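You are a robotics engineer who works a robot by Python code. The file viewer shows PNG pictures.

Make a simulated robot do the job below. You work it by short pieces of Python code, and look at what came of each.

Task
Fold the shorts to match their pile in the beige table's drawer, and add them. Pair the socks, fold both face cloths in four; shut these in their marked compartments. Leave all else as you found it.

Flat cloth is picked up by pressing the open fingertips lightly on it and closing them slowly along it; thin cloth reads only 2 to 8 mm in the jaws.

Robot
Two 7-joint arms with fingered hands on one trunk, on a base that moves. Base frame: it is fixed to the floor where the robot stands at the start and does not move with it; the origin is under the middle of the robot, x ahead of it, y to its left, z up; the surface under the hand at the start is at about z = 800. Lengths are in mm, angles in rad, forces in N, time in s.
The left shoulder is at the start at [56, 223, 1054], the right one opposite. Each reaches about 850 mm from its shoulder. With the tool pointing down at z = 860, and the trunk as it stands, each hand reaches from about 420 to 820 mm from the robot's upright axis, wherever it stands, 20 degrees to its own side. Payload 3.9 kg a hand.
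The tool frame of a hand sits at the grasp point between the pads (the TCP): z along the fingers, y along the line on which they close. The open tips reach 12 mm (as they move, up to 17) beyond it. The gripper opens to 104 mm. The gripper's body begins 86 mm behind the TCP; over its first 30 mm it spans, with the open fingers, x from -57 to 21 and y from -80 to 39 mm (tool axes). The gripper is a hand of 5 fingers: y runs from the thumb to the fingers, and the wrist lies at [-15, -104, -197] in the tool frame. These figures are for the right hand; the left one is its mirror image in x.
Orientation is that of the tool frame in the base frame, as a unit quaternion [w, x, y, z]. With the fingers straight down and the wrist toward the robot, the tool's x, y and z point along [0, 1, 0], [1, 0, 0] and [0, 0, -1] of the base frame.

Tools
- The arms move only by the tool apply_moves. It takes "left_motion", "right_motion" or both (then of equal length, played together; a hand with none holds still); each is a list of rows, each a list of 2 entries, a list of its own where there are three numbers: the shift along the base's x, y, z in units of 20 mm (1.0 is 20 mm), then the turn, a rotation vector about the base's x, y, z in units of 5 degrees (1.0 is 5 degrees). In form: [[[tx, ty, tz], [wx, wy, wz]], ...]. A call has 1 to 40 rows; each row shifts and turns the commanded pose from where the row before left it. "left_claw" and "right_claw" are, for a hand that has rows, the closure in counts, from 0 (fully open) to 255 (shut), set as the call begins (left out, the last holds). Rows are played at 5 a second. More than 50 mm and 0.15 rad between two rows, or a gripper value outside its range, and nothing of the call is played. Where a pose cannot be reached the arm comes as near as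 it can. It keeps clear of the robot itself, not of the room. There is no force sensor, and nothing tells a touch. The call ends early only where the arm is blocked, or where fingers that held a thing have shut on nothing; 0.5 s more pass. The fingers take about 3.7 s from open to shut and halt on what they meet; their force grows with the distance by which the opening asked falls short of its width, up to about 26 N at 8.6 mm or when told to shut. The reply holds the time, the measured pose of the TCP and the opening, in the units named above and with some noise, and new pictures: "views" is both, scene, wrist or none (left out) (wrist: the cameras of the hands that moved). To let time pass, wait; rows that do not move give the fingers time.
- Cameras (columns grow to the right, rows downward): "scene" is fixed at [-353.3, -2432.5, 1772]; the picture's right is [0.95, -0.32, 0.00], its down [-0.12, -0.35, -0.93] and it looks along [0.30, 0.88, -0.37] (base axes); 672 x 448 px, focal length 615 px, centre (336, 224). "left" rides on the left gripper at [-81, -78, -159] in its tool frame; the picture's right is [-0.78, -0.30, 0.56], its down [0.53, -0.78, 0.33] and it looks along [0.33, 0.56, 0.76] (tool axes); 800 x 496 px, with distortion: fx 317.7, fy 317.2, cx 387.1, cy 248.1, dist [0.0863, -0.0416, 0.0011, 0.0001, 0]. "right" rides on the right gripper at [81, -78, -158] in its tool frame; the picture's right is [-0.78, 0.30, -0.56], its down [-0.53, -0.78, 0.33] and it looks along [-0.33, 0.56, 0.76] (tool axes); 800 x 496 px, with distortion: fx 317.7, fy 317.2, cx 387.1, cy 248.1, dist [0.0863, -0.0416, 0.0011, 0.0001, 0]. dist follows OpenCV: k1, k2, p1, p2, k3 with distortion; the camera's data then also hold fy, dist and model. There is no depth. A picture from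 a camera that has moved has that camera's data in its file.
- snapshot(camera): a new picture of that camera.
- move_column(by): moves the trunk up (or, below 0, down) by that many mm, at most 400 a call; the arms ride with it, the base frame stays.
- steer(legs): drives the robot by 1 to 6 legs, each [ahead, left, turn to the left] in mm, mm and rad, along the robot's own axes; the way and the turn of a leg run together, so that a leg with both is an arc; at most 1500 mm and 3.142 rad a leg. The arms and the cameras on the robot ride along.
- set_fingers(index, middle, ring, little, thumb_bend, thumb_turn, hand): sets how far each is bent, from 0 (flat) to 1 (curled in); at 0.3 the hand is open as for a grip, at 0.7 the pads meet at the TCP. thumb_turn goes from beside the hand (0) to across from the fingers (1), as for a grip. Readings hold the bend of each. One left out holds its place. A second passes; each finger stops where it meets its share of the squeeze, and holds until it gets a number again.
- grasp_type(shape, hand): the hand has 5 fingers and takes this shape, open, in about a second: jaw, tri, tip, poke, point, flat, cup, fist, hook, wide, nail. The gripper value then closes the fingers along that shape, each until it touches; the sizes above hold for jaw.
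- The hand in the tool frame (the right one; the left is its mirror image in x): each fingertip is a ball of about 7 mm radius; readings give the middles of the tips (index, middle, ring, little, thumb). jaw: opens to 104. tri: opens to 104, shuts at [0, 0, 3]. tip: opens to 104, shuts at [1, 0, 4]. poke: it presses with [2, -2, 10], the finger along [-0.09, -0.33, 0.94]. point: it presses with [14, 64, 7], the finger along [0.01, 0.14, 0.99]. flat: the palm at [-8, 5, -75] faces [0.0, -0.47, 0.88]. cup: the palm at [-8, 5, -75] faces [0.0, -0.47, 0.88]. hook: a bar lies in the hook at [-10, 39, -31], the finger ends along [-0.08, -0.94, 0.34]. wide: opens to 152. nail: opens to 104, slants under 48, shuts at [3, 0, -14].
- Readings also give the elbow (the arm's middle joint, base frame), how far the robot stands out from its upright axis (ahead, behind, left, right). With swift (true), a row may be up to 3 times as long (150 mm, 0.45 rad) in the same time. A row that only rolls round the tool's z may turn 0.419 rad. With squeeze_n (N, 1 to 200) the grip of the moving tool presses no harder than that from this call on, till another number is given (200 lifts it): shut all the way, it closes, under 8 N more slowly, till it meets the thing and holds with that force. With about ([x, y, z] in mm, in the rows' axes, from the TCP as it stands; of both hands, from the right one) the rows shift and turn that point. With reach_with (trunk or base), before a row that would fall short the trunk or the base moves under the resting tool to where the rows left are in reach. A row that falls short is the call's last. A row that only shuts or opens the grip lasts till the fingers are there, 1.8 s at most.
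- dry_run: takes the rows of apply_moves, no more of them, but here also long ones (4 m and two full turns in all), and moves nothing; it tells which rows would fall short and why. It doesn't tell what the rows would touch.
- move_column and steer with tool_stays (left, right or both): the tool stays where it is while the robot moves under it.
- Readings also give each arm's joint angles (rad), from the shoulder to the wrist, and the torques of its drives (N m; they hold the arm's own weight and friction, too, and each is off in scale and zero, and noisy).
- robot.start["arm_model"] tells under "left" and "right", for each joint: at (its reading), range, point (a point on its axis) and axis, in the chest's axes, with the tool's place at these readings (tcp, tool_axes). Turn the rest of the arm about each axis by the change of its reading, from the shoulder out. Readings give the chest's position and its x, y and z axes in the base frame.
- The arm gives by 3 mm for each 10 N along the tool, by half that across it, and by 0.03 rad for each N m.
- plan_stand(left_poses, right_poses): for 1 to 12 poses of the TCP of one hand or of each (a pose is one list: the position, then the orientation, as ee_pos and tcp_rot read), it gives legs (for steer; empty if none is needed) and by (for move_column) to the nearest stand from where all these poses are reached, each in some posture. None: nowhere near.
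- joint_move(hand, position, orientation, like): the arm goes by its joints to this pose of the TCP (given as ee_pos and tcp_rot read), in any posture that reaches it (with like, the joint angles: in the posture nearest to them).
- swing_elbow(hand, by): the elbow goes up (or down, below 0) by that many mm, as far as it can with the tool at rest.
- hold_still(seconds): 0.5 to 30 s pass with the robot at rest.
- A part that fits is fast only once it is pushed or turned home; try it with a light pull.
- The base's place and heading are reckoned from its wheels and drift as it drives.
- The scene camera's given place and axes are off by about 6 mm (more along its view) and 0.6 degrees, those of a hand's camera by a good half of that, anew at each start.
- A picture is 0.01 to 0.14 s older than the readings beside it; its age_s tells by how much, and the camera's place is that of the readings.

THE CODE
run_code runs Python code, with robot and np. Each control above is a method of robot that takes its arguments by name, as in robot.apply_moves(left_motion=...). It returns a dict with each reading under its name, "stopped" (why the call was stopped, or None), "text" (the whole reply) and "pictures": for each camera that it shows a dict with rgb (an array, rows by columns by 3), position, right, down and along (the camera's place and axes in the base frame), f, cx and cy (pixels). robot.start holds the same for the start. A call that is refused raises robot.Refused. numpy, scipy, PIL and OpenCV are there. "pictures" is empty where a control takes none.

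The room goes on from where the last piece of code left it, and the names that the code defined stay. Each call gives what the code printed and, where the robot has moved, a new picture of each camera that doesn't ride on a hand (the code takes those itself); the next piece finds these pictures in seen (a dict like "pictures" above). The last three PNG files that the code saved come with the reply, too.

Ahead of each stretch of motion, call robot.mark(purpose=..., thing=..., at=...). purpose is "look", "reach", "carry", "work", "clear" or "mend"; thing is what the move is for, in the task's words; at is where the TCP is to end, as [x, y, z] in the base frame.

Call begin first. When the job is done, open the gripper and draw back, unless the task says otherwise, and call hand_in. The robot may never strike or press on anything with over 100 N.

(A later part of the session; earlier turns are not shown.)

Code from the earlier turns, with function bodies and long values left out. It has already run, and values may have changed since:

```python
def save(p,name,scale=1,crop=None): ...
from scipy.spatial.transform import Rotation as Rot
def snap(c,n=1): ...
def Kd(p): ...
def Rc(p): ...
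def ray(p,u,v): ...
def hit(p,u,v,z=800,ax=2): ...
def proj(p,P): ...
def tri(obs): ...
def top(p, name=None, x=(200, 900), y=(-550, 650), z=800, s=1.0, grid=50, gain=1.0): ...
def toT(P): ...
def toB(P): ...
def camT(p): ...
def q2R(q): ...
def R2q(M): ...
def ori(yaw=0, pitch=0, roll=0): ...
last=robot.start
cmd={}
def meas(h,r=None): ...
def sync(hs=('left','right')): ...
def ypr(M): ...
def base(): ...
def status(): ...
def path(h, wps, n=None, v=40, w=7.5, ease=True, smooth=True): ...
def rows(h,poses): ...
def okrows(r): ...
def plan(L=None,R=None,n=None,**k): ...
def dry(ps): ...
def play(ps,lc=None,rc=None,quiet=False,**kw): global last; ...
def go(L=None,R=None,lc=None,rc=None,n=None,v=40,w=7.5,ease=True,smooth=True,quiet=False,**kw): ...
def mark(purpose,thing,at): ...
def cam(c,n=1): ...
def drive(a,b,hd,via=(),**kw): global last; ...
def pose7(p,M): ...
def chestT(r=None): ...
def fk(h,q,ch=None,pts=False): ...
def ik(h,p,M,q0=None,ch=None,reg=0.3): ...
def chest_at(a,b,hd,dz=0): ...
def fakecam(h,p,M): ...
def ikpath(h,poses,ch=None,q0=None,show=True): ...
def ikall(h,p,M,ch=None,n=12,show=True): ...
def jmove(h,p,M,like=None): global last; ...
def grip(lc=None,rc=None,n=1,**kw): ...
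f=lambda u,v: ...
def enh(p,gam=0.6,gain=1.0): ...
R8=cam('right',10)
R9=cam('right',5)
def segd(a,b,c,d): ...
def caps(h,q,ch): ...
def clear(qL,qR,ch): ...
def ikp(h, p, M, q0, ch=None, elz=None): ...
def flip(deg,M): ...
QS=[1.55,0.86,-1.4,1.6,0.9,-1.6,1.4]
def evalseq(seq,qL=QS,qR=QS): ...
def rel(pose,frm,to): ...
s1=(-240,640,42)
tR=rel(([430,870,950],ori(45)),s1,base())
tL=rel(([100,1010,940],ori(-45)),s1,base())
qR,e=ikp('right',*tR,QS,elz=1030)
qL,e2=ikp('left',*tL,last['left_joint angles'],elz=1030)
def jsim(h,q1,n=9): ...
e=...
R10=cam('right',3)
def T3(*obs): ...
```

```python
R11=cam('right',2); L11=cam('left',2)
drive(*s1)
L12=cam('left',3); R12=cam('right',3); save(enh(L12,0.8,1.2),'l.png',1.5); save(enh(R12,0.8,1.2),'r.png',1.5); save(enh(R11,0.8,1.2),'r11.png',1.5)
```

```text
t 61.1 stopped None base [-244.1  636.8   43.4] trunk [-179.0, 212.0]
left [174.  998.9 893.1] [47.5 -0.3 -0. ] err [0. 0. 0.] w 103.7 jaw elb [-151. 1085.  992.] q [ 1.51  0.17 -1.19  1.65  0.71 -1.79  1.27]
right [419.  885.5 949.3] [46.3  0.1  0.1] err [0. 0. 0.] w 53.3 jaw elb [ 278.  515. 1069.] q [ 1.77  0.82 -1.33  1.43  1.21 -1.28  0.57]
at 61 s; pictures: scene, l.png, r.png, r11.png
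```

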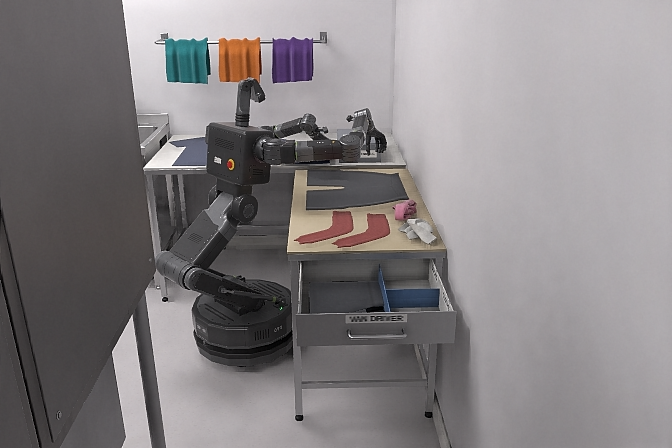

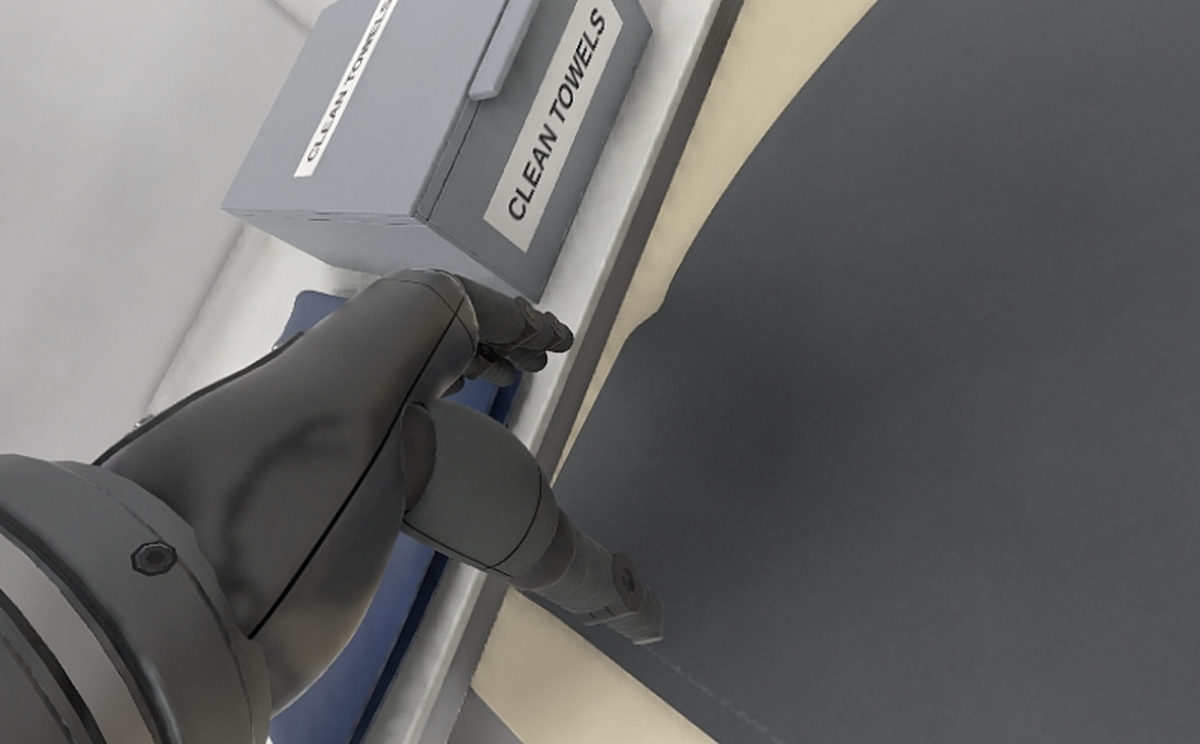

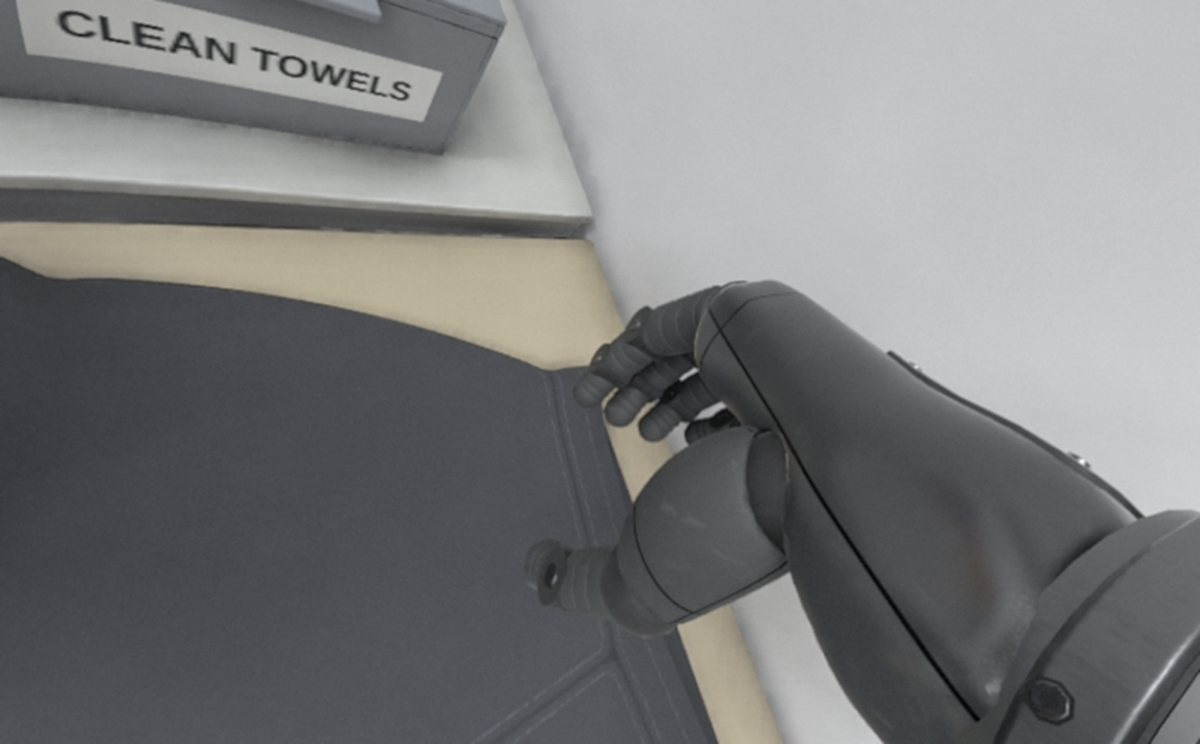

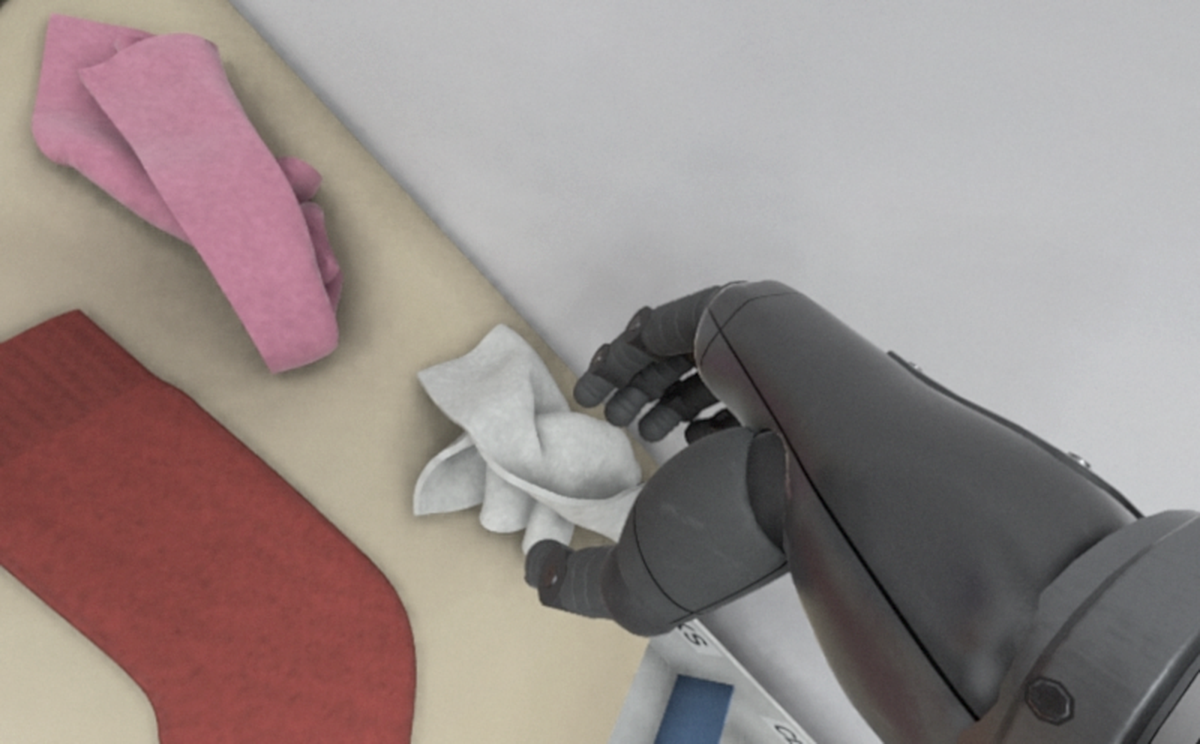

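```python
kw=dict(x=(-20,660),y=(400,1200),s=1.3,z=803)
top(enh(L12,0.8,1.2),'a.png',**kw); top(enh(R12,0.8,1.2),'b.png',**kw)
S=cam('scene',10); top(enh(S,0.8,1.1),'c.png',**kw)
print('box corner',T3((L12,1.5,651,33),(R12,1.5,443,153)))
print('notch',T3((L12,1.5,661,309),(R12,1.5,48,277)))
print('white edge',hit(R12,592/1.5,216/1.5,830).round(),hit(L12,510/1.5,588/1.5,803).round(), hit(R12,590/1.5,240/1.5,800).round(),hit(L12,470/1.5,686/1.5,800).round())
```

```text
box corner (array([ 481.7, 1135.1,  826.1]), [[-0.7, -0.1], [0.2, 0.8]])
notch (array([ 269.3, 1039.4,  821.4]), [[-0.3, -0.0], [0.2, 0.4]])
white edge [ 608. 1088.  830.] [  80. 1082.  803.] [ 626. 1082.  800.] [  19. 1085.  800.]
at 61 s; pictures: a.png, b.png, c.png
```

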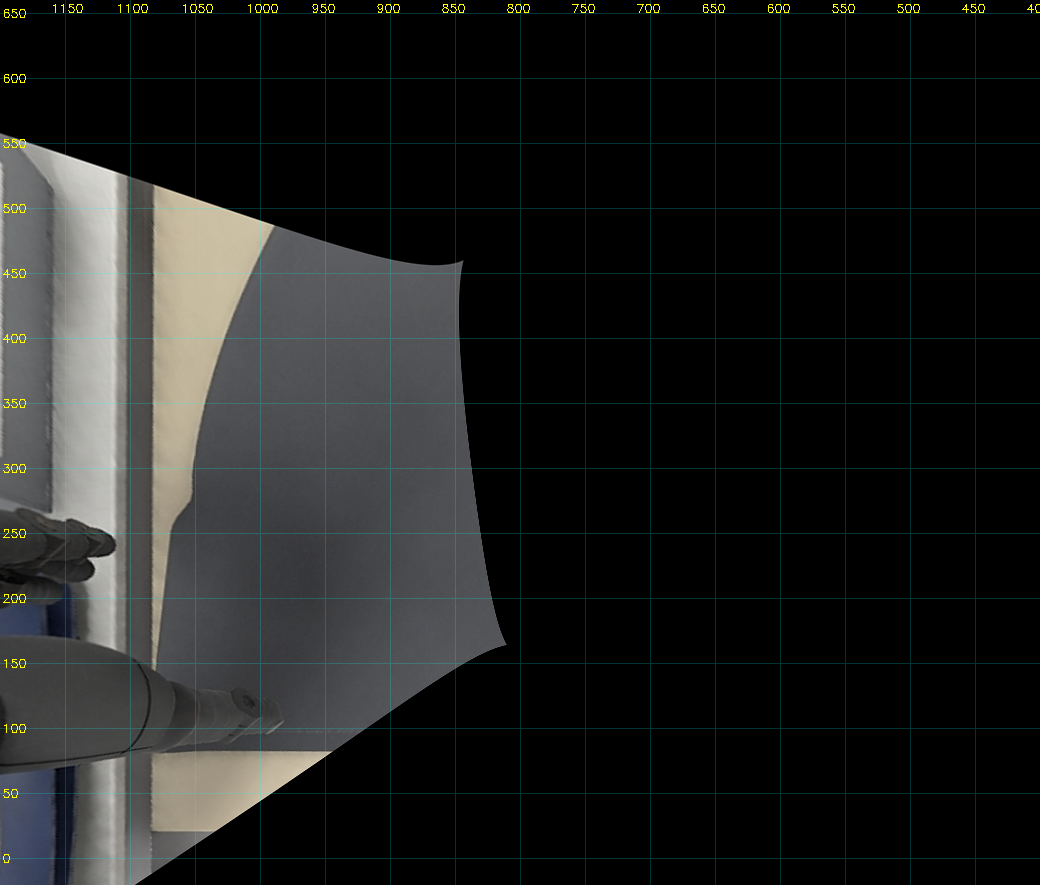

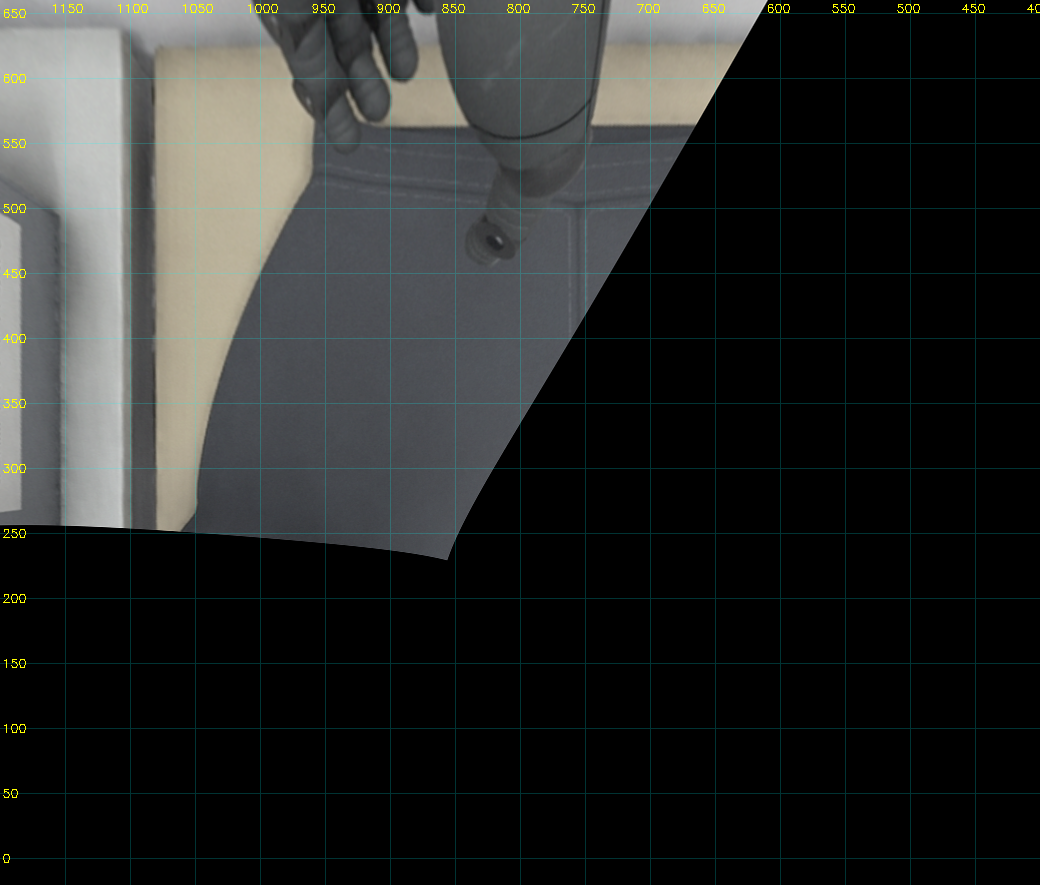

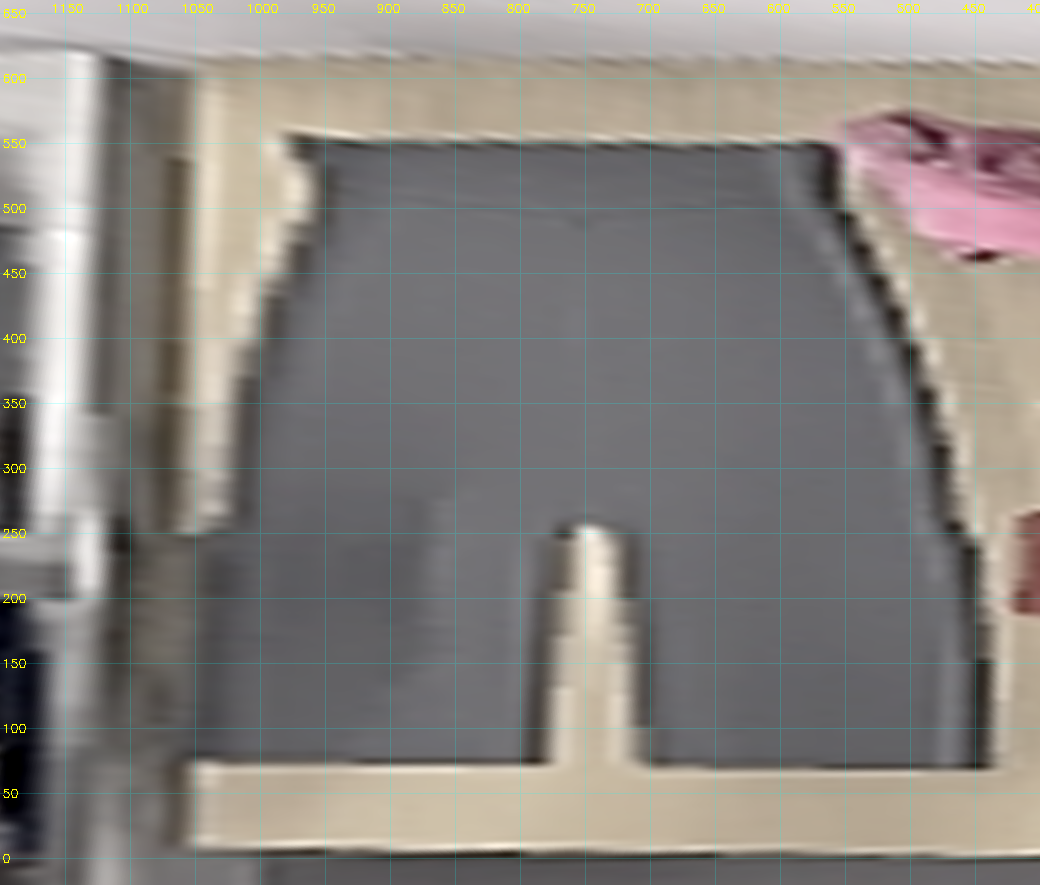

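```python
def cw(w): return int(round(255*(1-w/104)))
gL=np.array([122,1040,0.]); gR=np.array([520,915,0.])
ps=plan(L=[([135,1025,885],ori(-15)),(gL+[0,0,840],ori(-45))],R=[([490,905,890],ori(45)),(gR+[0,0,840],ori(45))]); dry(ps)
mark('reach','shorts',gR+[0,0,815])
play(ps,lc=cw(70),rc=cw(70))
L13=cam('left',3); R13=cam('right',3); save(enh(L13,0.8,1.2),'l.png',1.5); save(enh(R13,0.8,1.2),'r.png',1.5)
def tips(h):
    p,M=meas(h); return (p+np.array(last[h+'_fingertips'])@M.T)
print(tips('left').round(),tips('right').round())
```

```text
every row is in reach
left fingertips at the last pose, as now bent (base frame): [[579.0, 559.0, 838.0], [594.0, 566.0, 837.0], [609.0, 573.0, 841.0], [621.0, 583.0, 860.0], [528.0, 664.0, 839.0]]
right fingertips at the last pose, as now bent (base frame): [[931.0, 404.0, 836.0], [940.0, 389.0, 836.0], [948.0, 374.0, 840.0], [957.0, 362.0, 852.0], [873.0, 365.0, 837.0]]
t 65.0 stopped None base [-244.1  636.8   43.4] trunk [-179.0, 212.0]
left [ 121.1 1039.5  841.3] [-44.8   0.1  -0.1] err [-0.9 -0.5  1.3] w 67.3 jaw elb [-237. 1128.  961.] q [ 1.38  0.45 -1.05  1.44  1.6  -1.36 -0.69]
right [519.2 914.8 840.3] [44.8  0.1  0.1] err [-0.8 -0.2  0.3] w 69.7 jaw elb [ 269.  588. 1025.] q [ 1.6   0.59 -1.31  0.83  1.22 -1.    0.24]
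[[ 147. 1006.  838.]
 [ 159. 1018.  837.]
 [ 170. 1028.  841.]
 [ 183. 1038.  855.]
 [  91. 1070.  838.]] [[546. 949. 836.]
 [557. 937. 836.]
 [569. 924. 840.]
 [578. 914. 853.]
 [489. 884. 837.]]
at 65 s; pictures: scene, l.png, r.png
```

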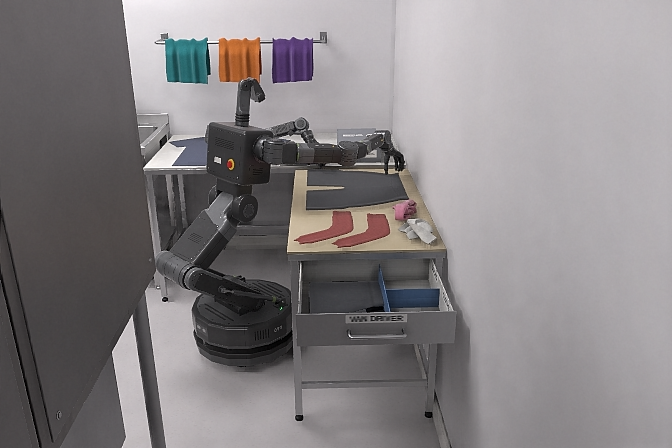

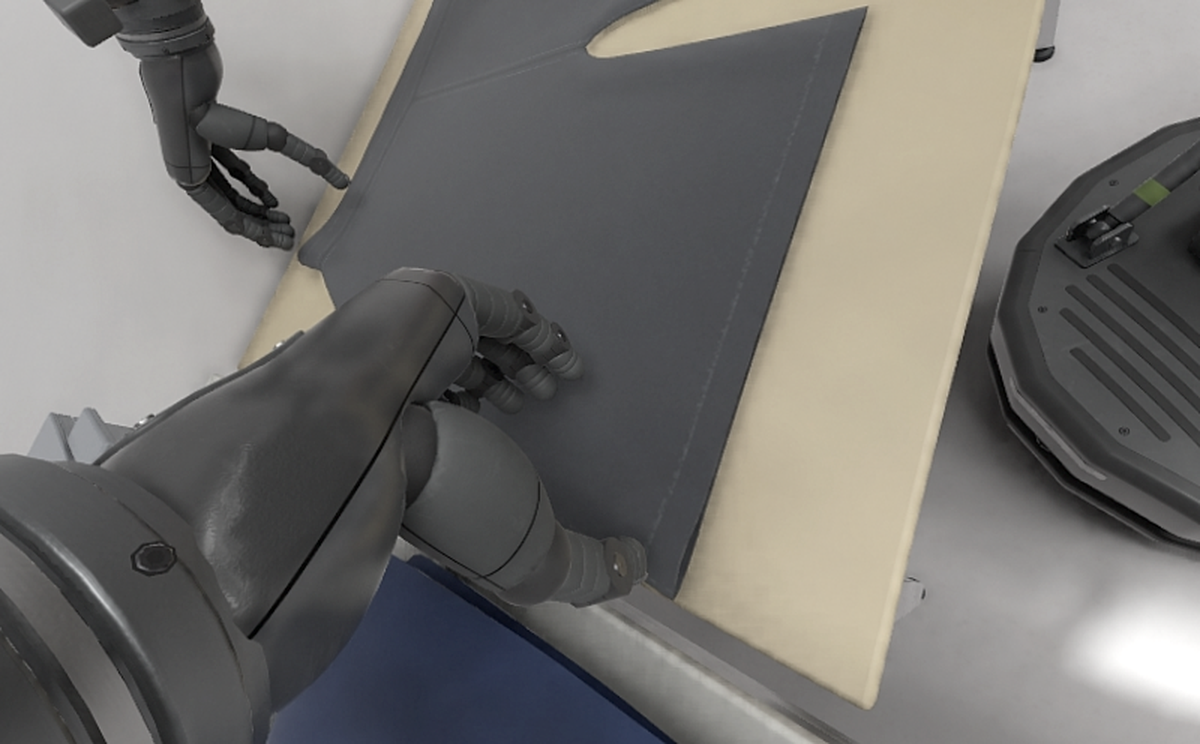

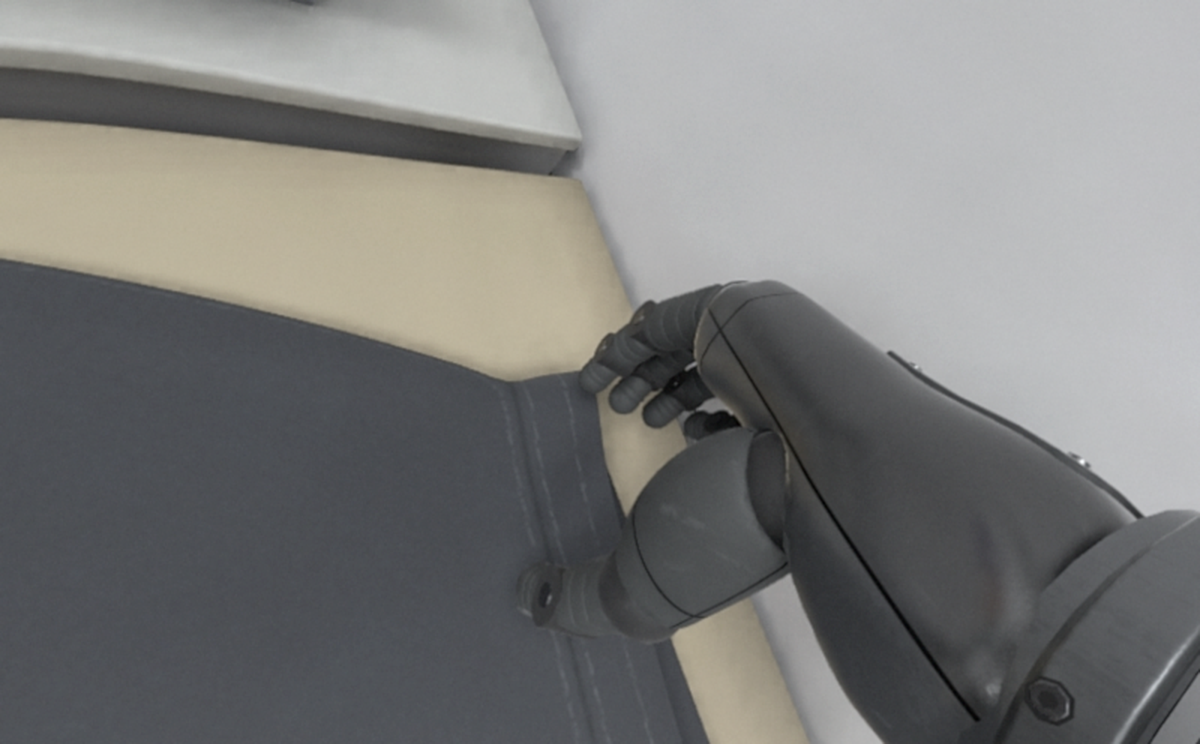

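```python
print('corner',T3((L13,1.5,675,600),(L12,1.5,510,588)),'table corner',T3((L13,1.5,872,708),(L12,1.5,470,686)),T3((R13,1.5,581,180),(R12,1.5,590,240)),'waist',T3((R13,1.5,515,381),(R12,1.5,551,371),(L13,1.5,322,270)))
print('white',T3((R13,1.5,581,140),(R12,1.5,592,216)))
for z in (820,815,812):
    go(L=[(gL+[0,0,z],None)],R=[(gR+[0,0,z],None)],v=10,ease=False,quiet=True)
    print(z,[(meas(h)[0]-cmd[h][0]).round(1) for h in ('left','right')],[tips(h)[[0,1,4],2].round(1) for h in ('left','right')],last['left_joint torques'][:4],last['right_joint torques'][:4])
    if min((meas(h)[0]-cmd[h][0])[2] for h in ('left','right'))>2.5: break
L14=cam('left',3); R14=cam('right',3); save(enh(L14,0.8,1.3),'l.png',3,(240,150,540,460)); save(enh(R14,0.8,1.3),'r.png',3,(260,160,560,470))
```

```text
corner (array([  82.3, 1076.8,  809.5]), [[0.1, -0.1], [-0.0, -0.1]]) table corner (array([  19.8, 1080.1,  803.2]), [[-5.6, 2.6], [1.0, 3.4]]) (array([ 623.1, 1079.9,  804.2]), [[-0.9, 0.0], [0.6, -0.0]]) waist (array([523. , 956.8, 810.1]), [[-0.1, 1.9], [-0.1, 0.4], [-1.1, 0.7]])
white (array([ 617. , 1093.7,  822.2]), [[-0.2, 0.0], [0.1, -0.0]])
820 [array([-1.3, -0.5,  1.6]), array([-0.9,  0.4,  0.1])] [array([818.1, 817. , 818.3]), array([816. , 816.2, 816.5])] [23.8, 1.95, 8.18, 3.47] [28.34, 0.6, 4.35, 2.55]
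815 [array([-1.1,  0.2,  1.8]), array([-1.6, -0.1,  0.3])] [array([813.2, 812.2, 813.6]), array([811.2, 811.4, 811.7])] [23.7, 1.69, 7.68, 3.69] [28.47, 1.25, 4.13, 2.42]
812 [array([-1.1, -0.4,  1.9]), array([-1.2,  0.3,  2.2])] [array([810.4, 809.3, 810.6]), array([810.2, 810.4, 810.5])] [22.14, 1.93, 7.3, 3.7] [25.89, 0.58, 3.62, 2.23]
at 68 s; pictures: scene, l.png, r.png
```

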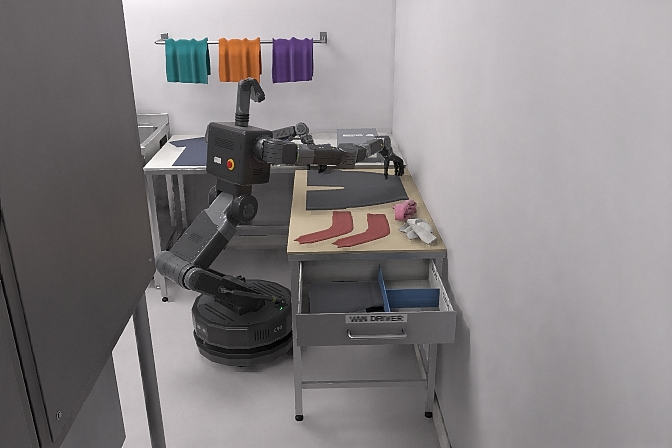

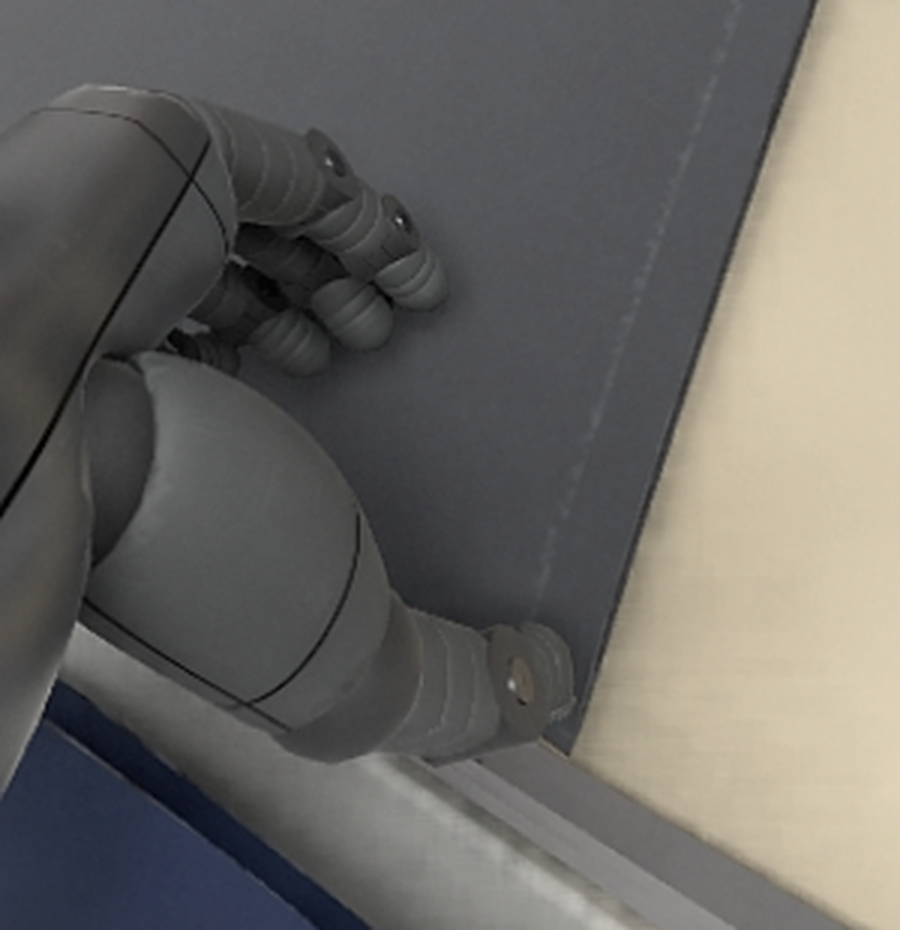

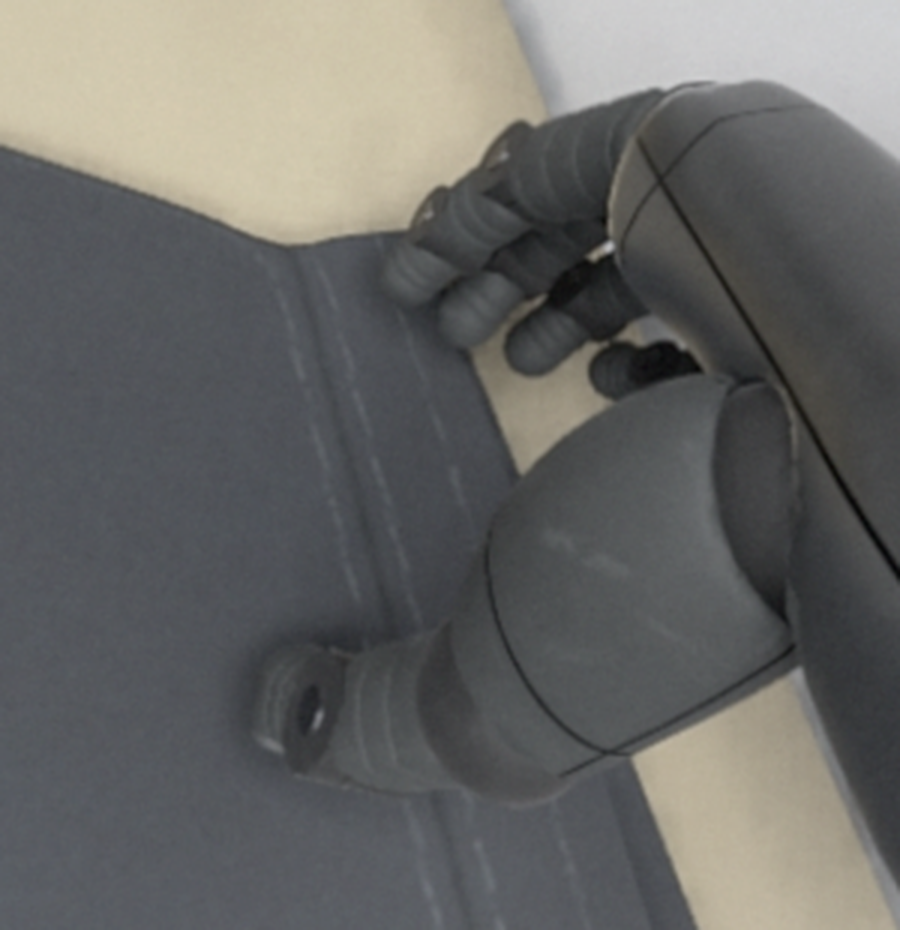

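```python
mark('work','shorts',gR+[0,0,813])
go(L=[(gL+[0,0,811],None)],R=[(gR+[0,0,812],None)],n=14,lc=255,rc=255)
print(last['left_fingertips'],last['right_fingertips'])
def hands(gam=0.8,gain=1.3,zoom=True,hs=('left','right')):
    global Lp,Rp
    if 'left' in hs:
        Lp=cam('left',2); save(enh(Lp,gam,gain),'l.png',*((2.4,(200,100,620,496)) if zoom else (1.5,)))
    if 'right' in hs:
        Rp=cam('right',2); save(enh(Rp,gam,gain),'r.png',*((2.4,(160,100,580,496)) if zoom else (1.5,)))
hands()
```

```text
t 73.7 stopped None base [-244.1  636.8   43.4] trunk [-179.0, 212.0]
left [ 121.3 1039.6  814.7] [-44.8   0.4   0. ] err [-0.7 -0.4  3.7] w 0.0 jaw elb [-241. 1123.  947.] q [ 1.33  0.45 -1.06  1.42  1.58 -1.32 -0.72]
right [518.4 915.2 814.9] [44.8  0.1  0.1] err [-1.6  0.2  2.9] w 0.0 jaw elb [ 266.  591. 1012.] q [ 1.56  0.58 -1.31  0.81  1.21 -0.95  0.23]
[[-10.3, 9.3, 4.5], [10.4, 7.8, 4.7], [27.9, 2.6, 1.0], [43.2, 2.6, -12.4], [-1.2, -6.2, 3.9]] [[6.8, 3.9, 5.2], [-7.3, 3.0, 3.9], [-28.3, 0.6, 0.2], [-43.0, 39.7, -12.4], [2.0, -12.4, 3.9]]
at 74 s; pictures: scene, l.png, r.png
```

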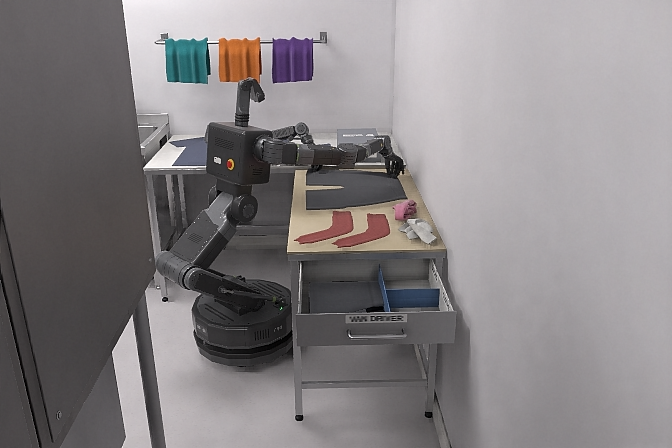

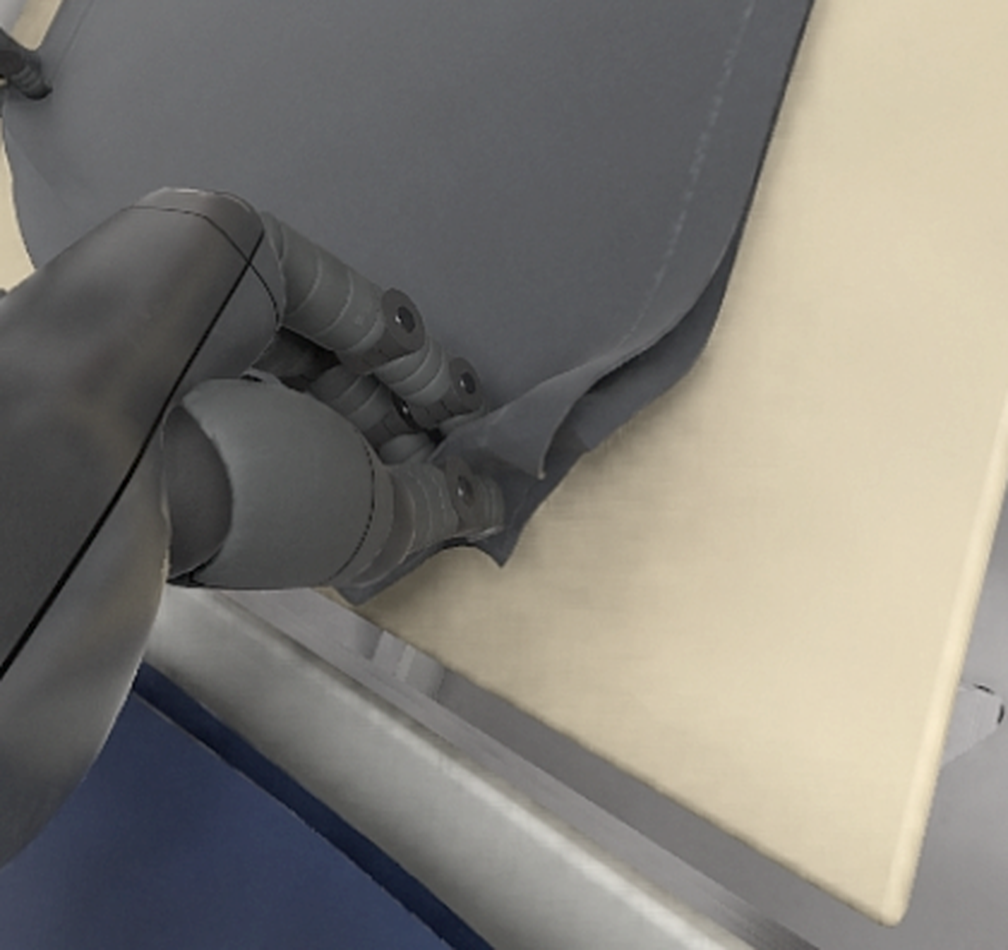

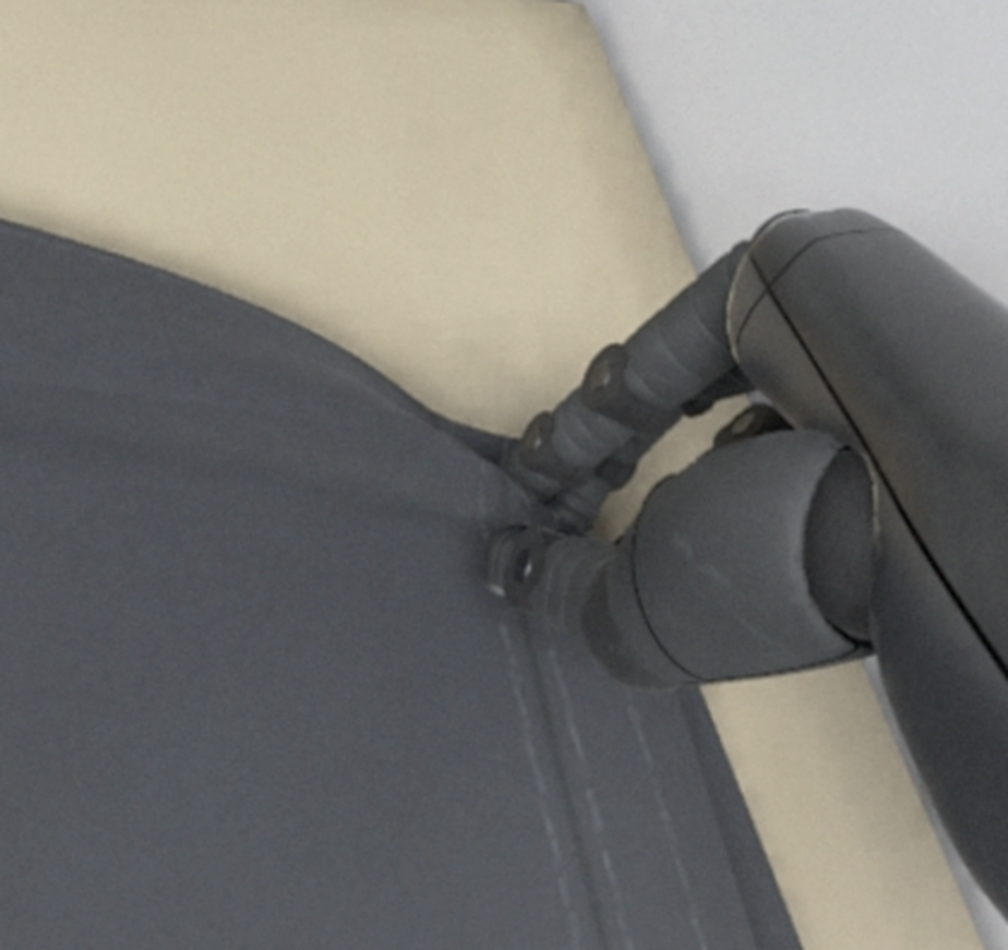

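```python
ML=ori(-45);MR=ori(45)
s2=(-244,377,43.4)
evalseq([(s2,([130,660,990],flip(12,ML)),([508,632,880],flip(12,MR))),(s2,([135,505,835],flip(40,ML)),([505,615,835],flip(45,MR)))],last['left_joint angles'],last['right_joint angles'])
ps=plan(L=[([125,1015,880],None),([130,920,990],flip(12,ML))],R=[([516,908,842],None),([508,890,878],flip(12,MR))],v=25); dry(ps)
mark('work','shorts',[505,615,835])
play(ps)
hands(zoom=False)
S=cam('scene',6); save(enh(S,0.8,1.1),'s.png',6,(270,110,450,240))
```

```text
(-244, 377, 43.4) L 0 [ 1.9  0.3 -1.3  1.6  1.7 -1.3 -0.2] [-183.  851. 1116.] R 0 [ 1.5  0.8 -1.2  1.1  1.3 -0.9  0.3] [ 276.  260. 1018.] ((195, 'hand', 'cam'), (197, 'Lcam'))
(-244, 377, 43.4) L 0 [ 1.8 -0.3 -1.7  1.7  1.2 -1.4  0.3] [ -59.  713. 1085.] R 0 [ 1.2  1.  -1.2  1.2  2.2 -0.2 -0.4] [256. 182. 965.] ((99, 'cam', 'up'), (98, 'Lcam'))
every row is in reach
left fingertips at the last pose, as now bent (base frame): [[526.0, 484.0, 983.0], [543.0, 494.0, 987.0], [556.0, 506.0, 994.0], [568.0, 510.0, 1009.0], [526.0, 501.0, 988.0]]
right fingertips at the last pose, as now bent (base frame): [[885.0, 370.0, 875.0], [891.0, 358.0, 874.0], [899.0, 337.0, 874.0], [940.0, 341.0, 890.0], [873.0, 358.0, 873.0]]
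t 76.8 stopped None base [-244.2  636.9   43.4] trunk [-179.0, 212.0]
left [129.  919.4 990.3] [-45.7  -8.4   8.4] err [-1.  -0.6  0.3] w 0.0 jaw elb [-165. 1104. 1064.] q [ 1.73  0.24 -1.09  1.63  1.55 -1.53 -0.21]
right [506.9 889.8 878.3] [45.4  8.8  8.4] err [-1.1 -0.2  0.3] w 0.0 jaw elb [ 277.  512. 1021.] q [ 1.56  0.82 -1.25  1.16  1.26 -0.9   0.37]
at 79 s; pictures: scene, l.png, r.png, s.png
```

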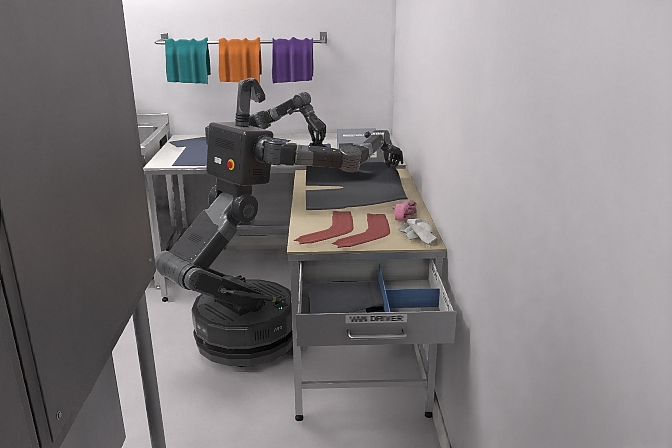

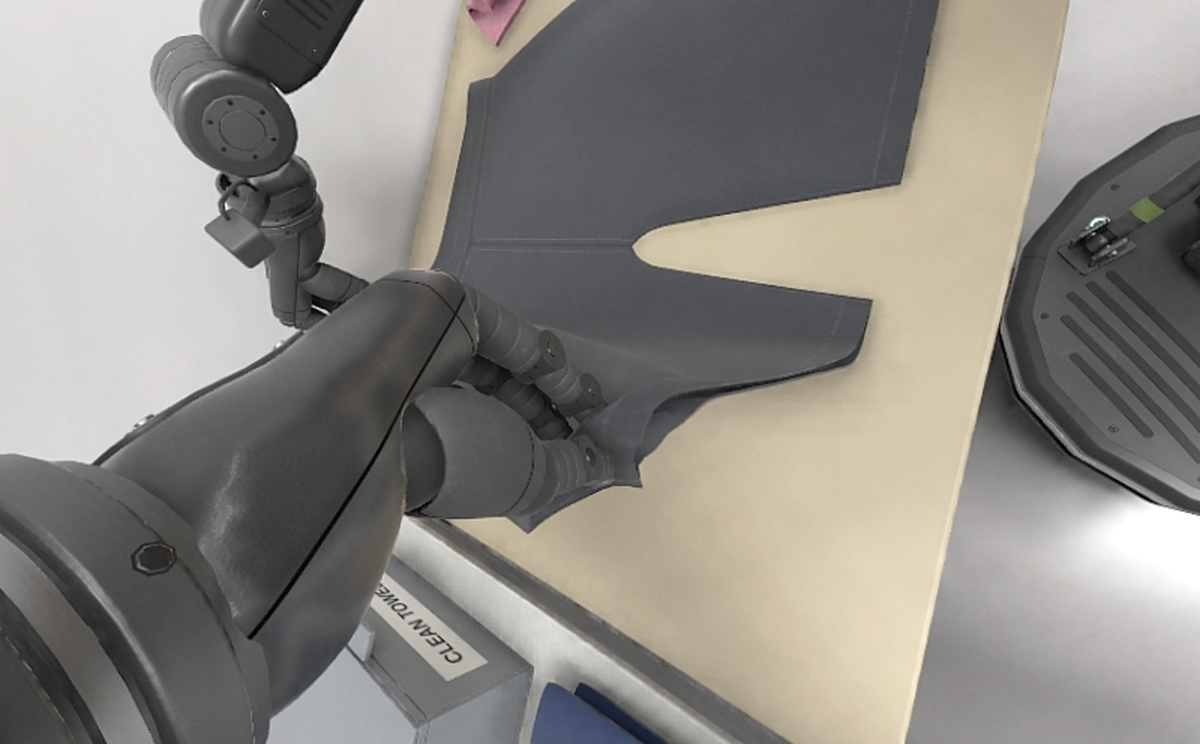

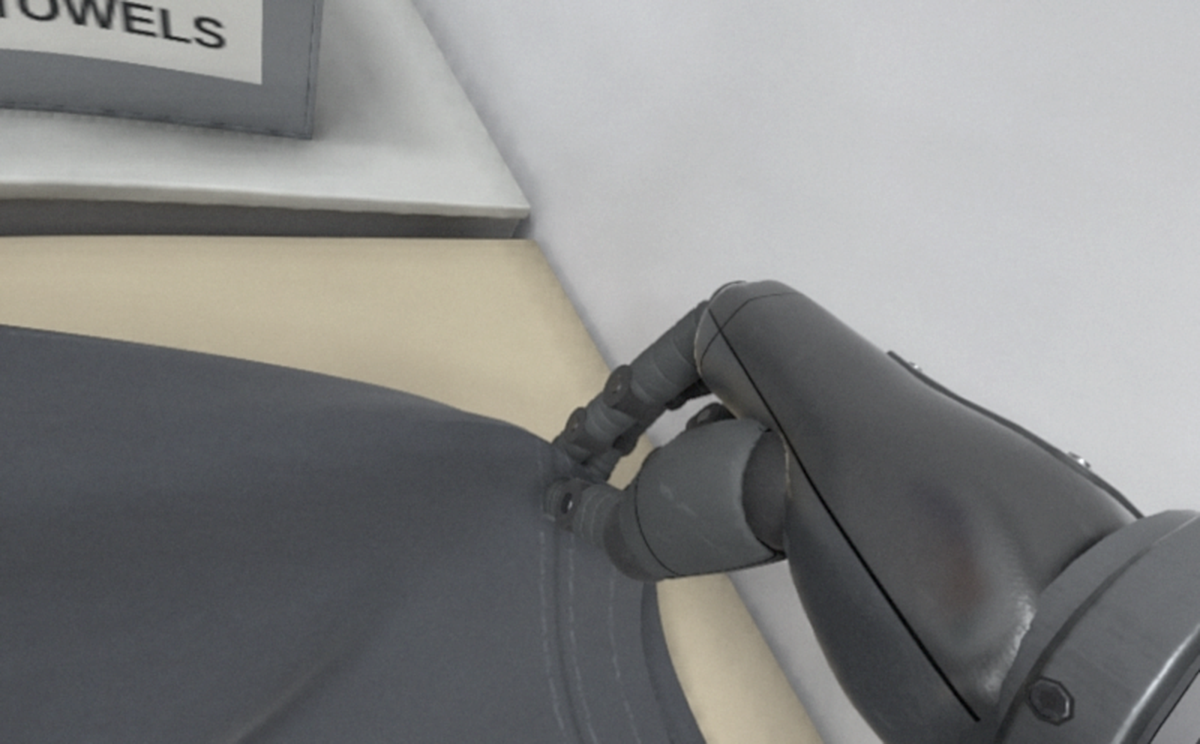

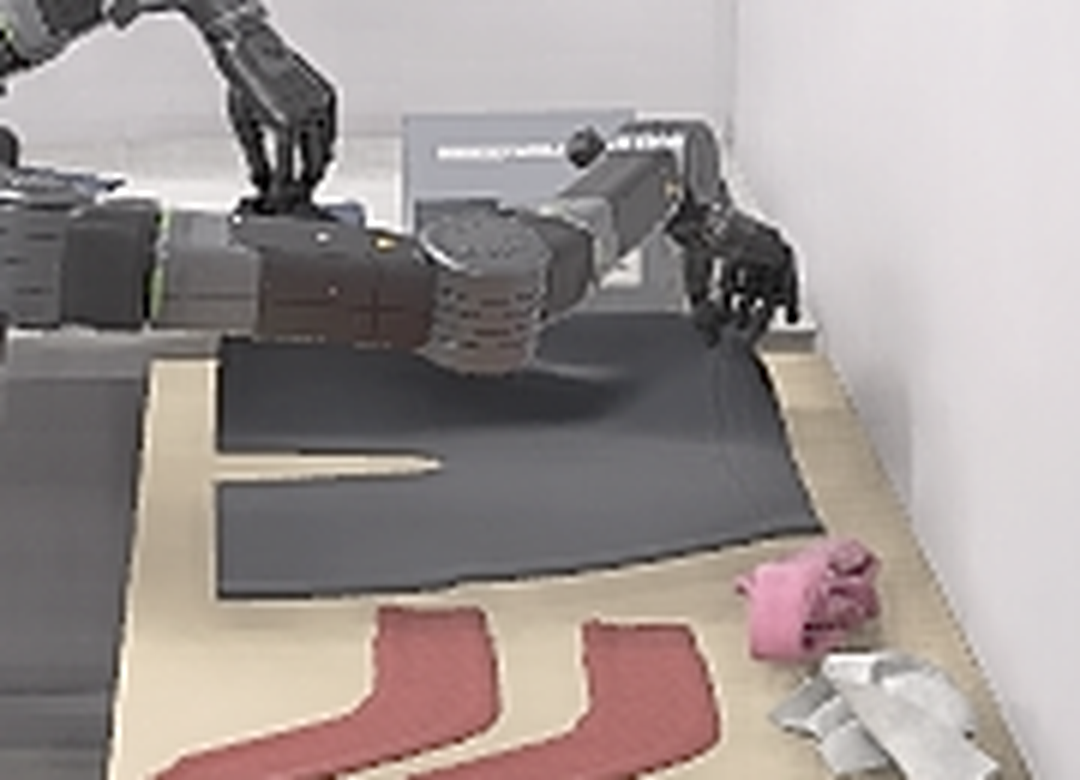

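```python
top(enh(Lp,0.8,1.2),'a.png',x=(-20,660),y=(350,1100),s=1.3,z=806)
drive(-244,385,43.4)
hands(zoom=False)
```

```text
t 83.5 stopped None base [-238.5  384.7   43.9] trunk [-179.0, 212.0]
left [131.7 668.9 990.4] [-45.3  -8.6   8.3] err [0. 0. 0.] w 0.0 jaw elb [-164.  853. 1064.] q [ 1.73  0.24 -1.09  1.63  1.55 -1.53 -0.21]
right [509.7 641.6 878.4] [45.7  8.8  8.5] err [0. 0. 0.] w 0.0 jaw elb [ 282.  263. 1021.] q [ 1.56  0.82 -1.25  1.16  1.26 -0.9   0.37]
at 85 s; pictures: scene, a.png, l.png, r.png
```

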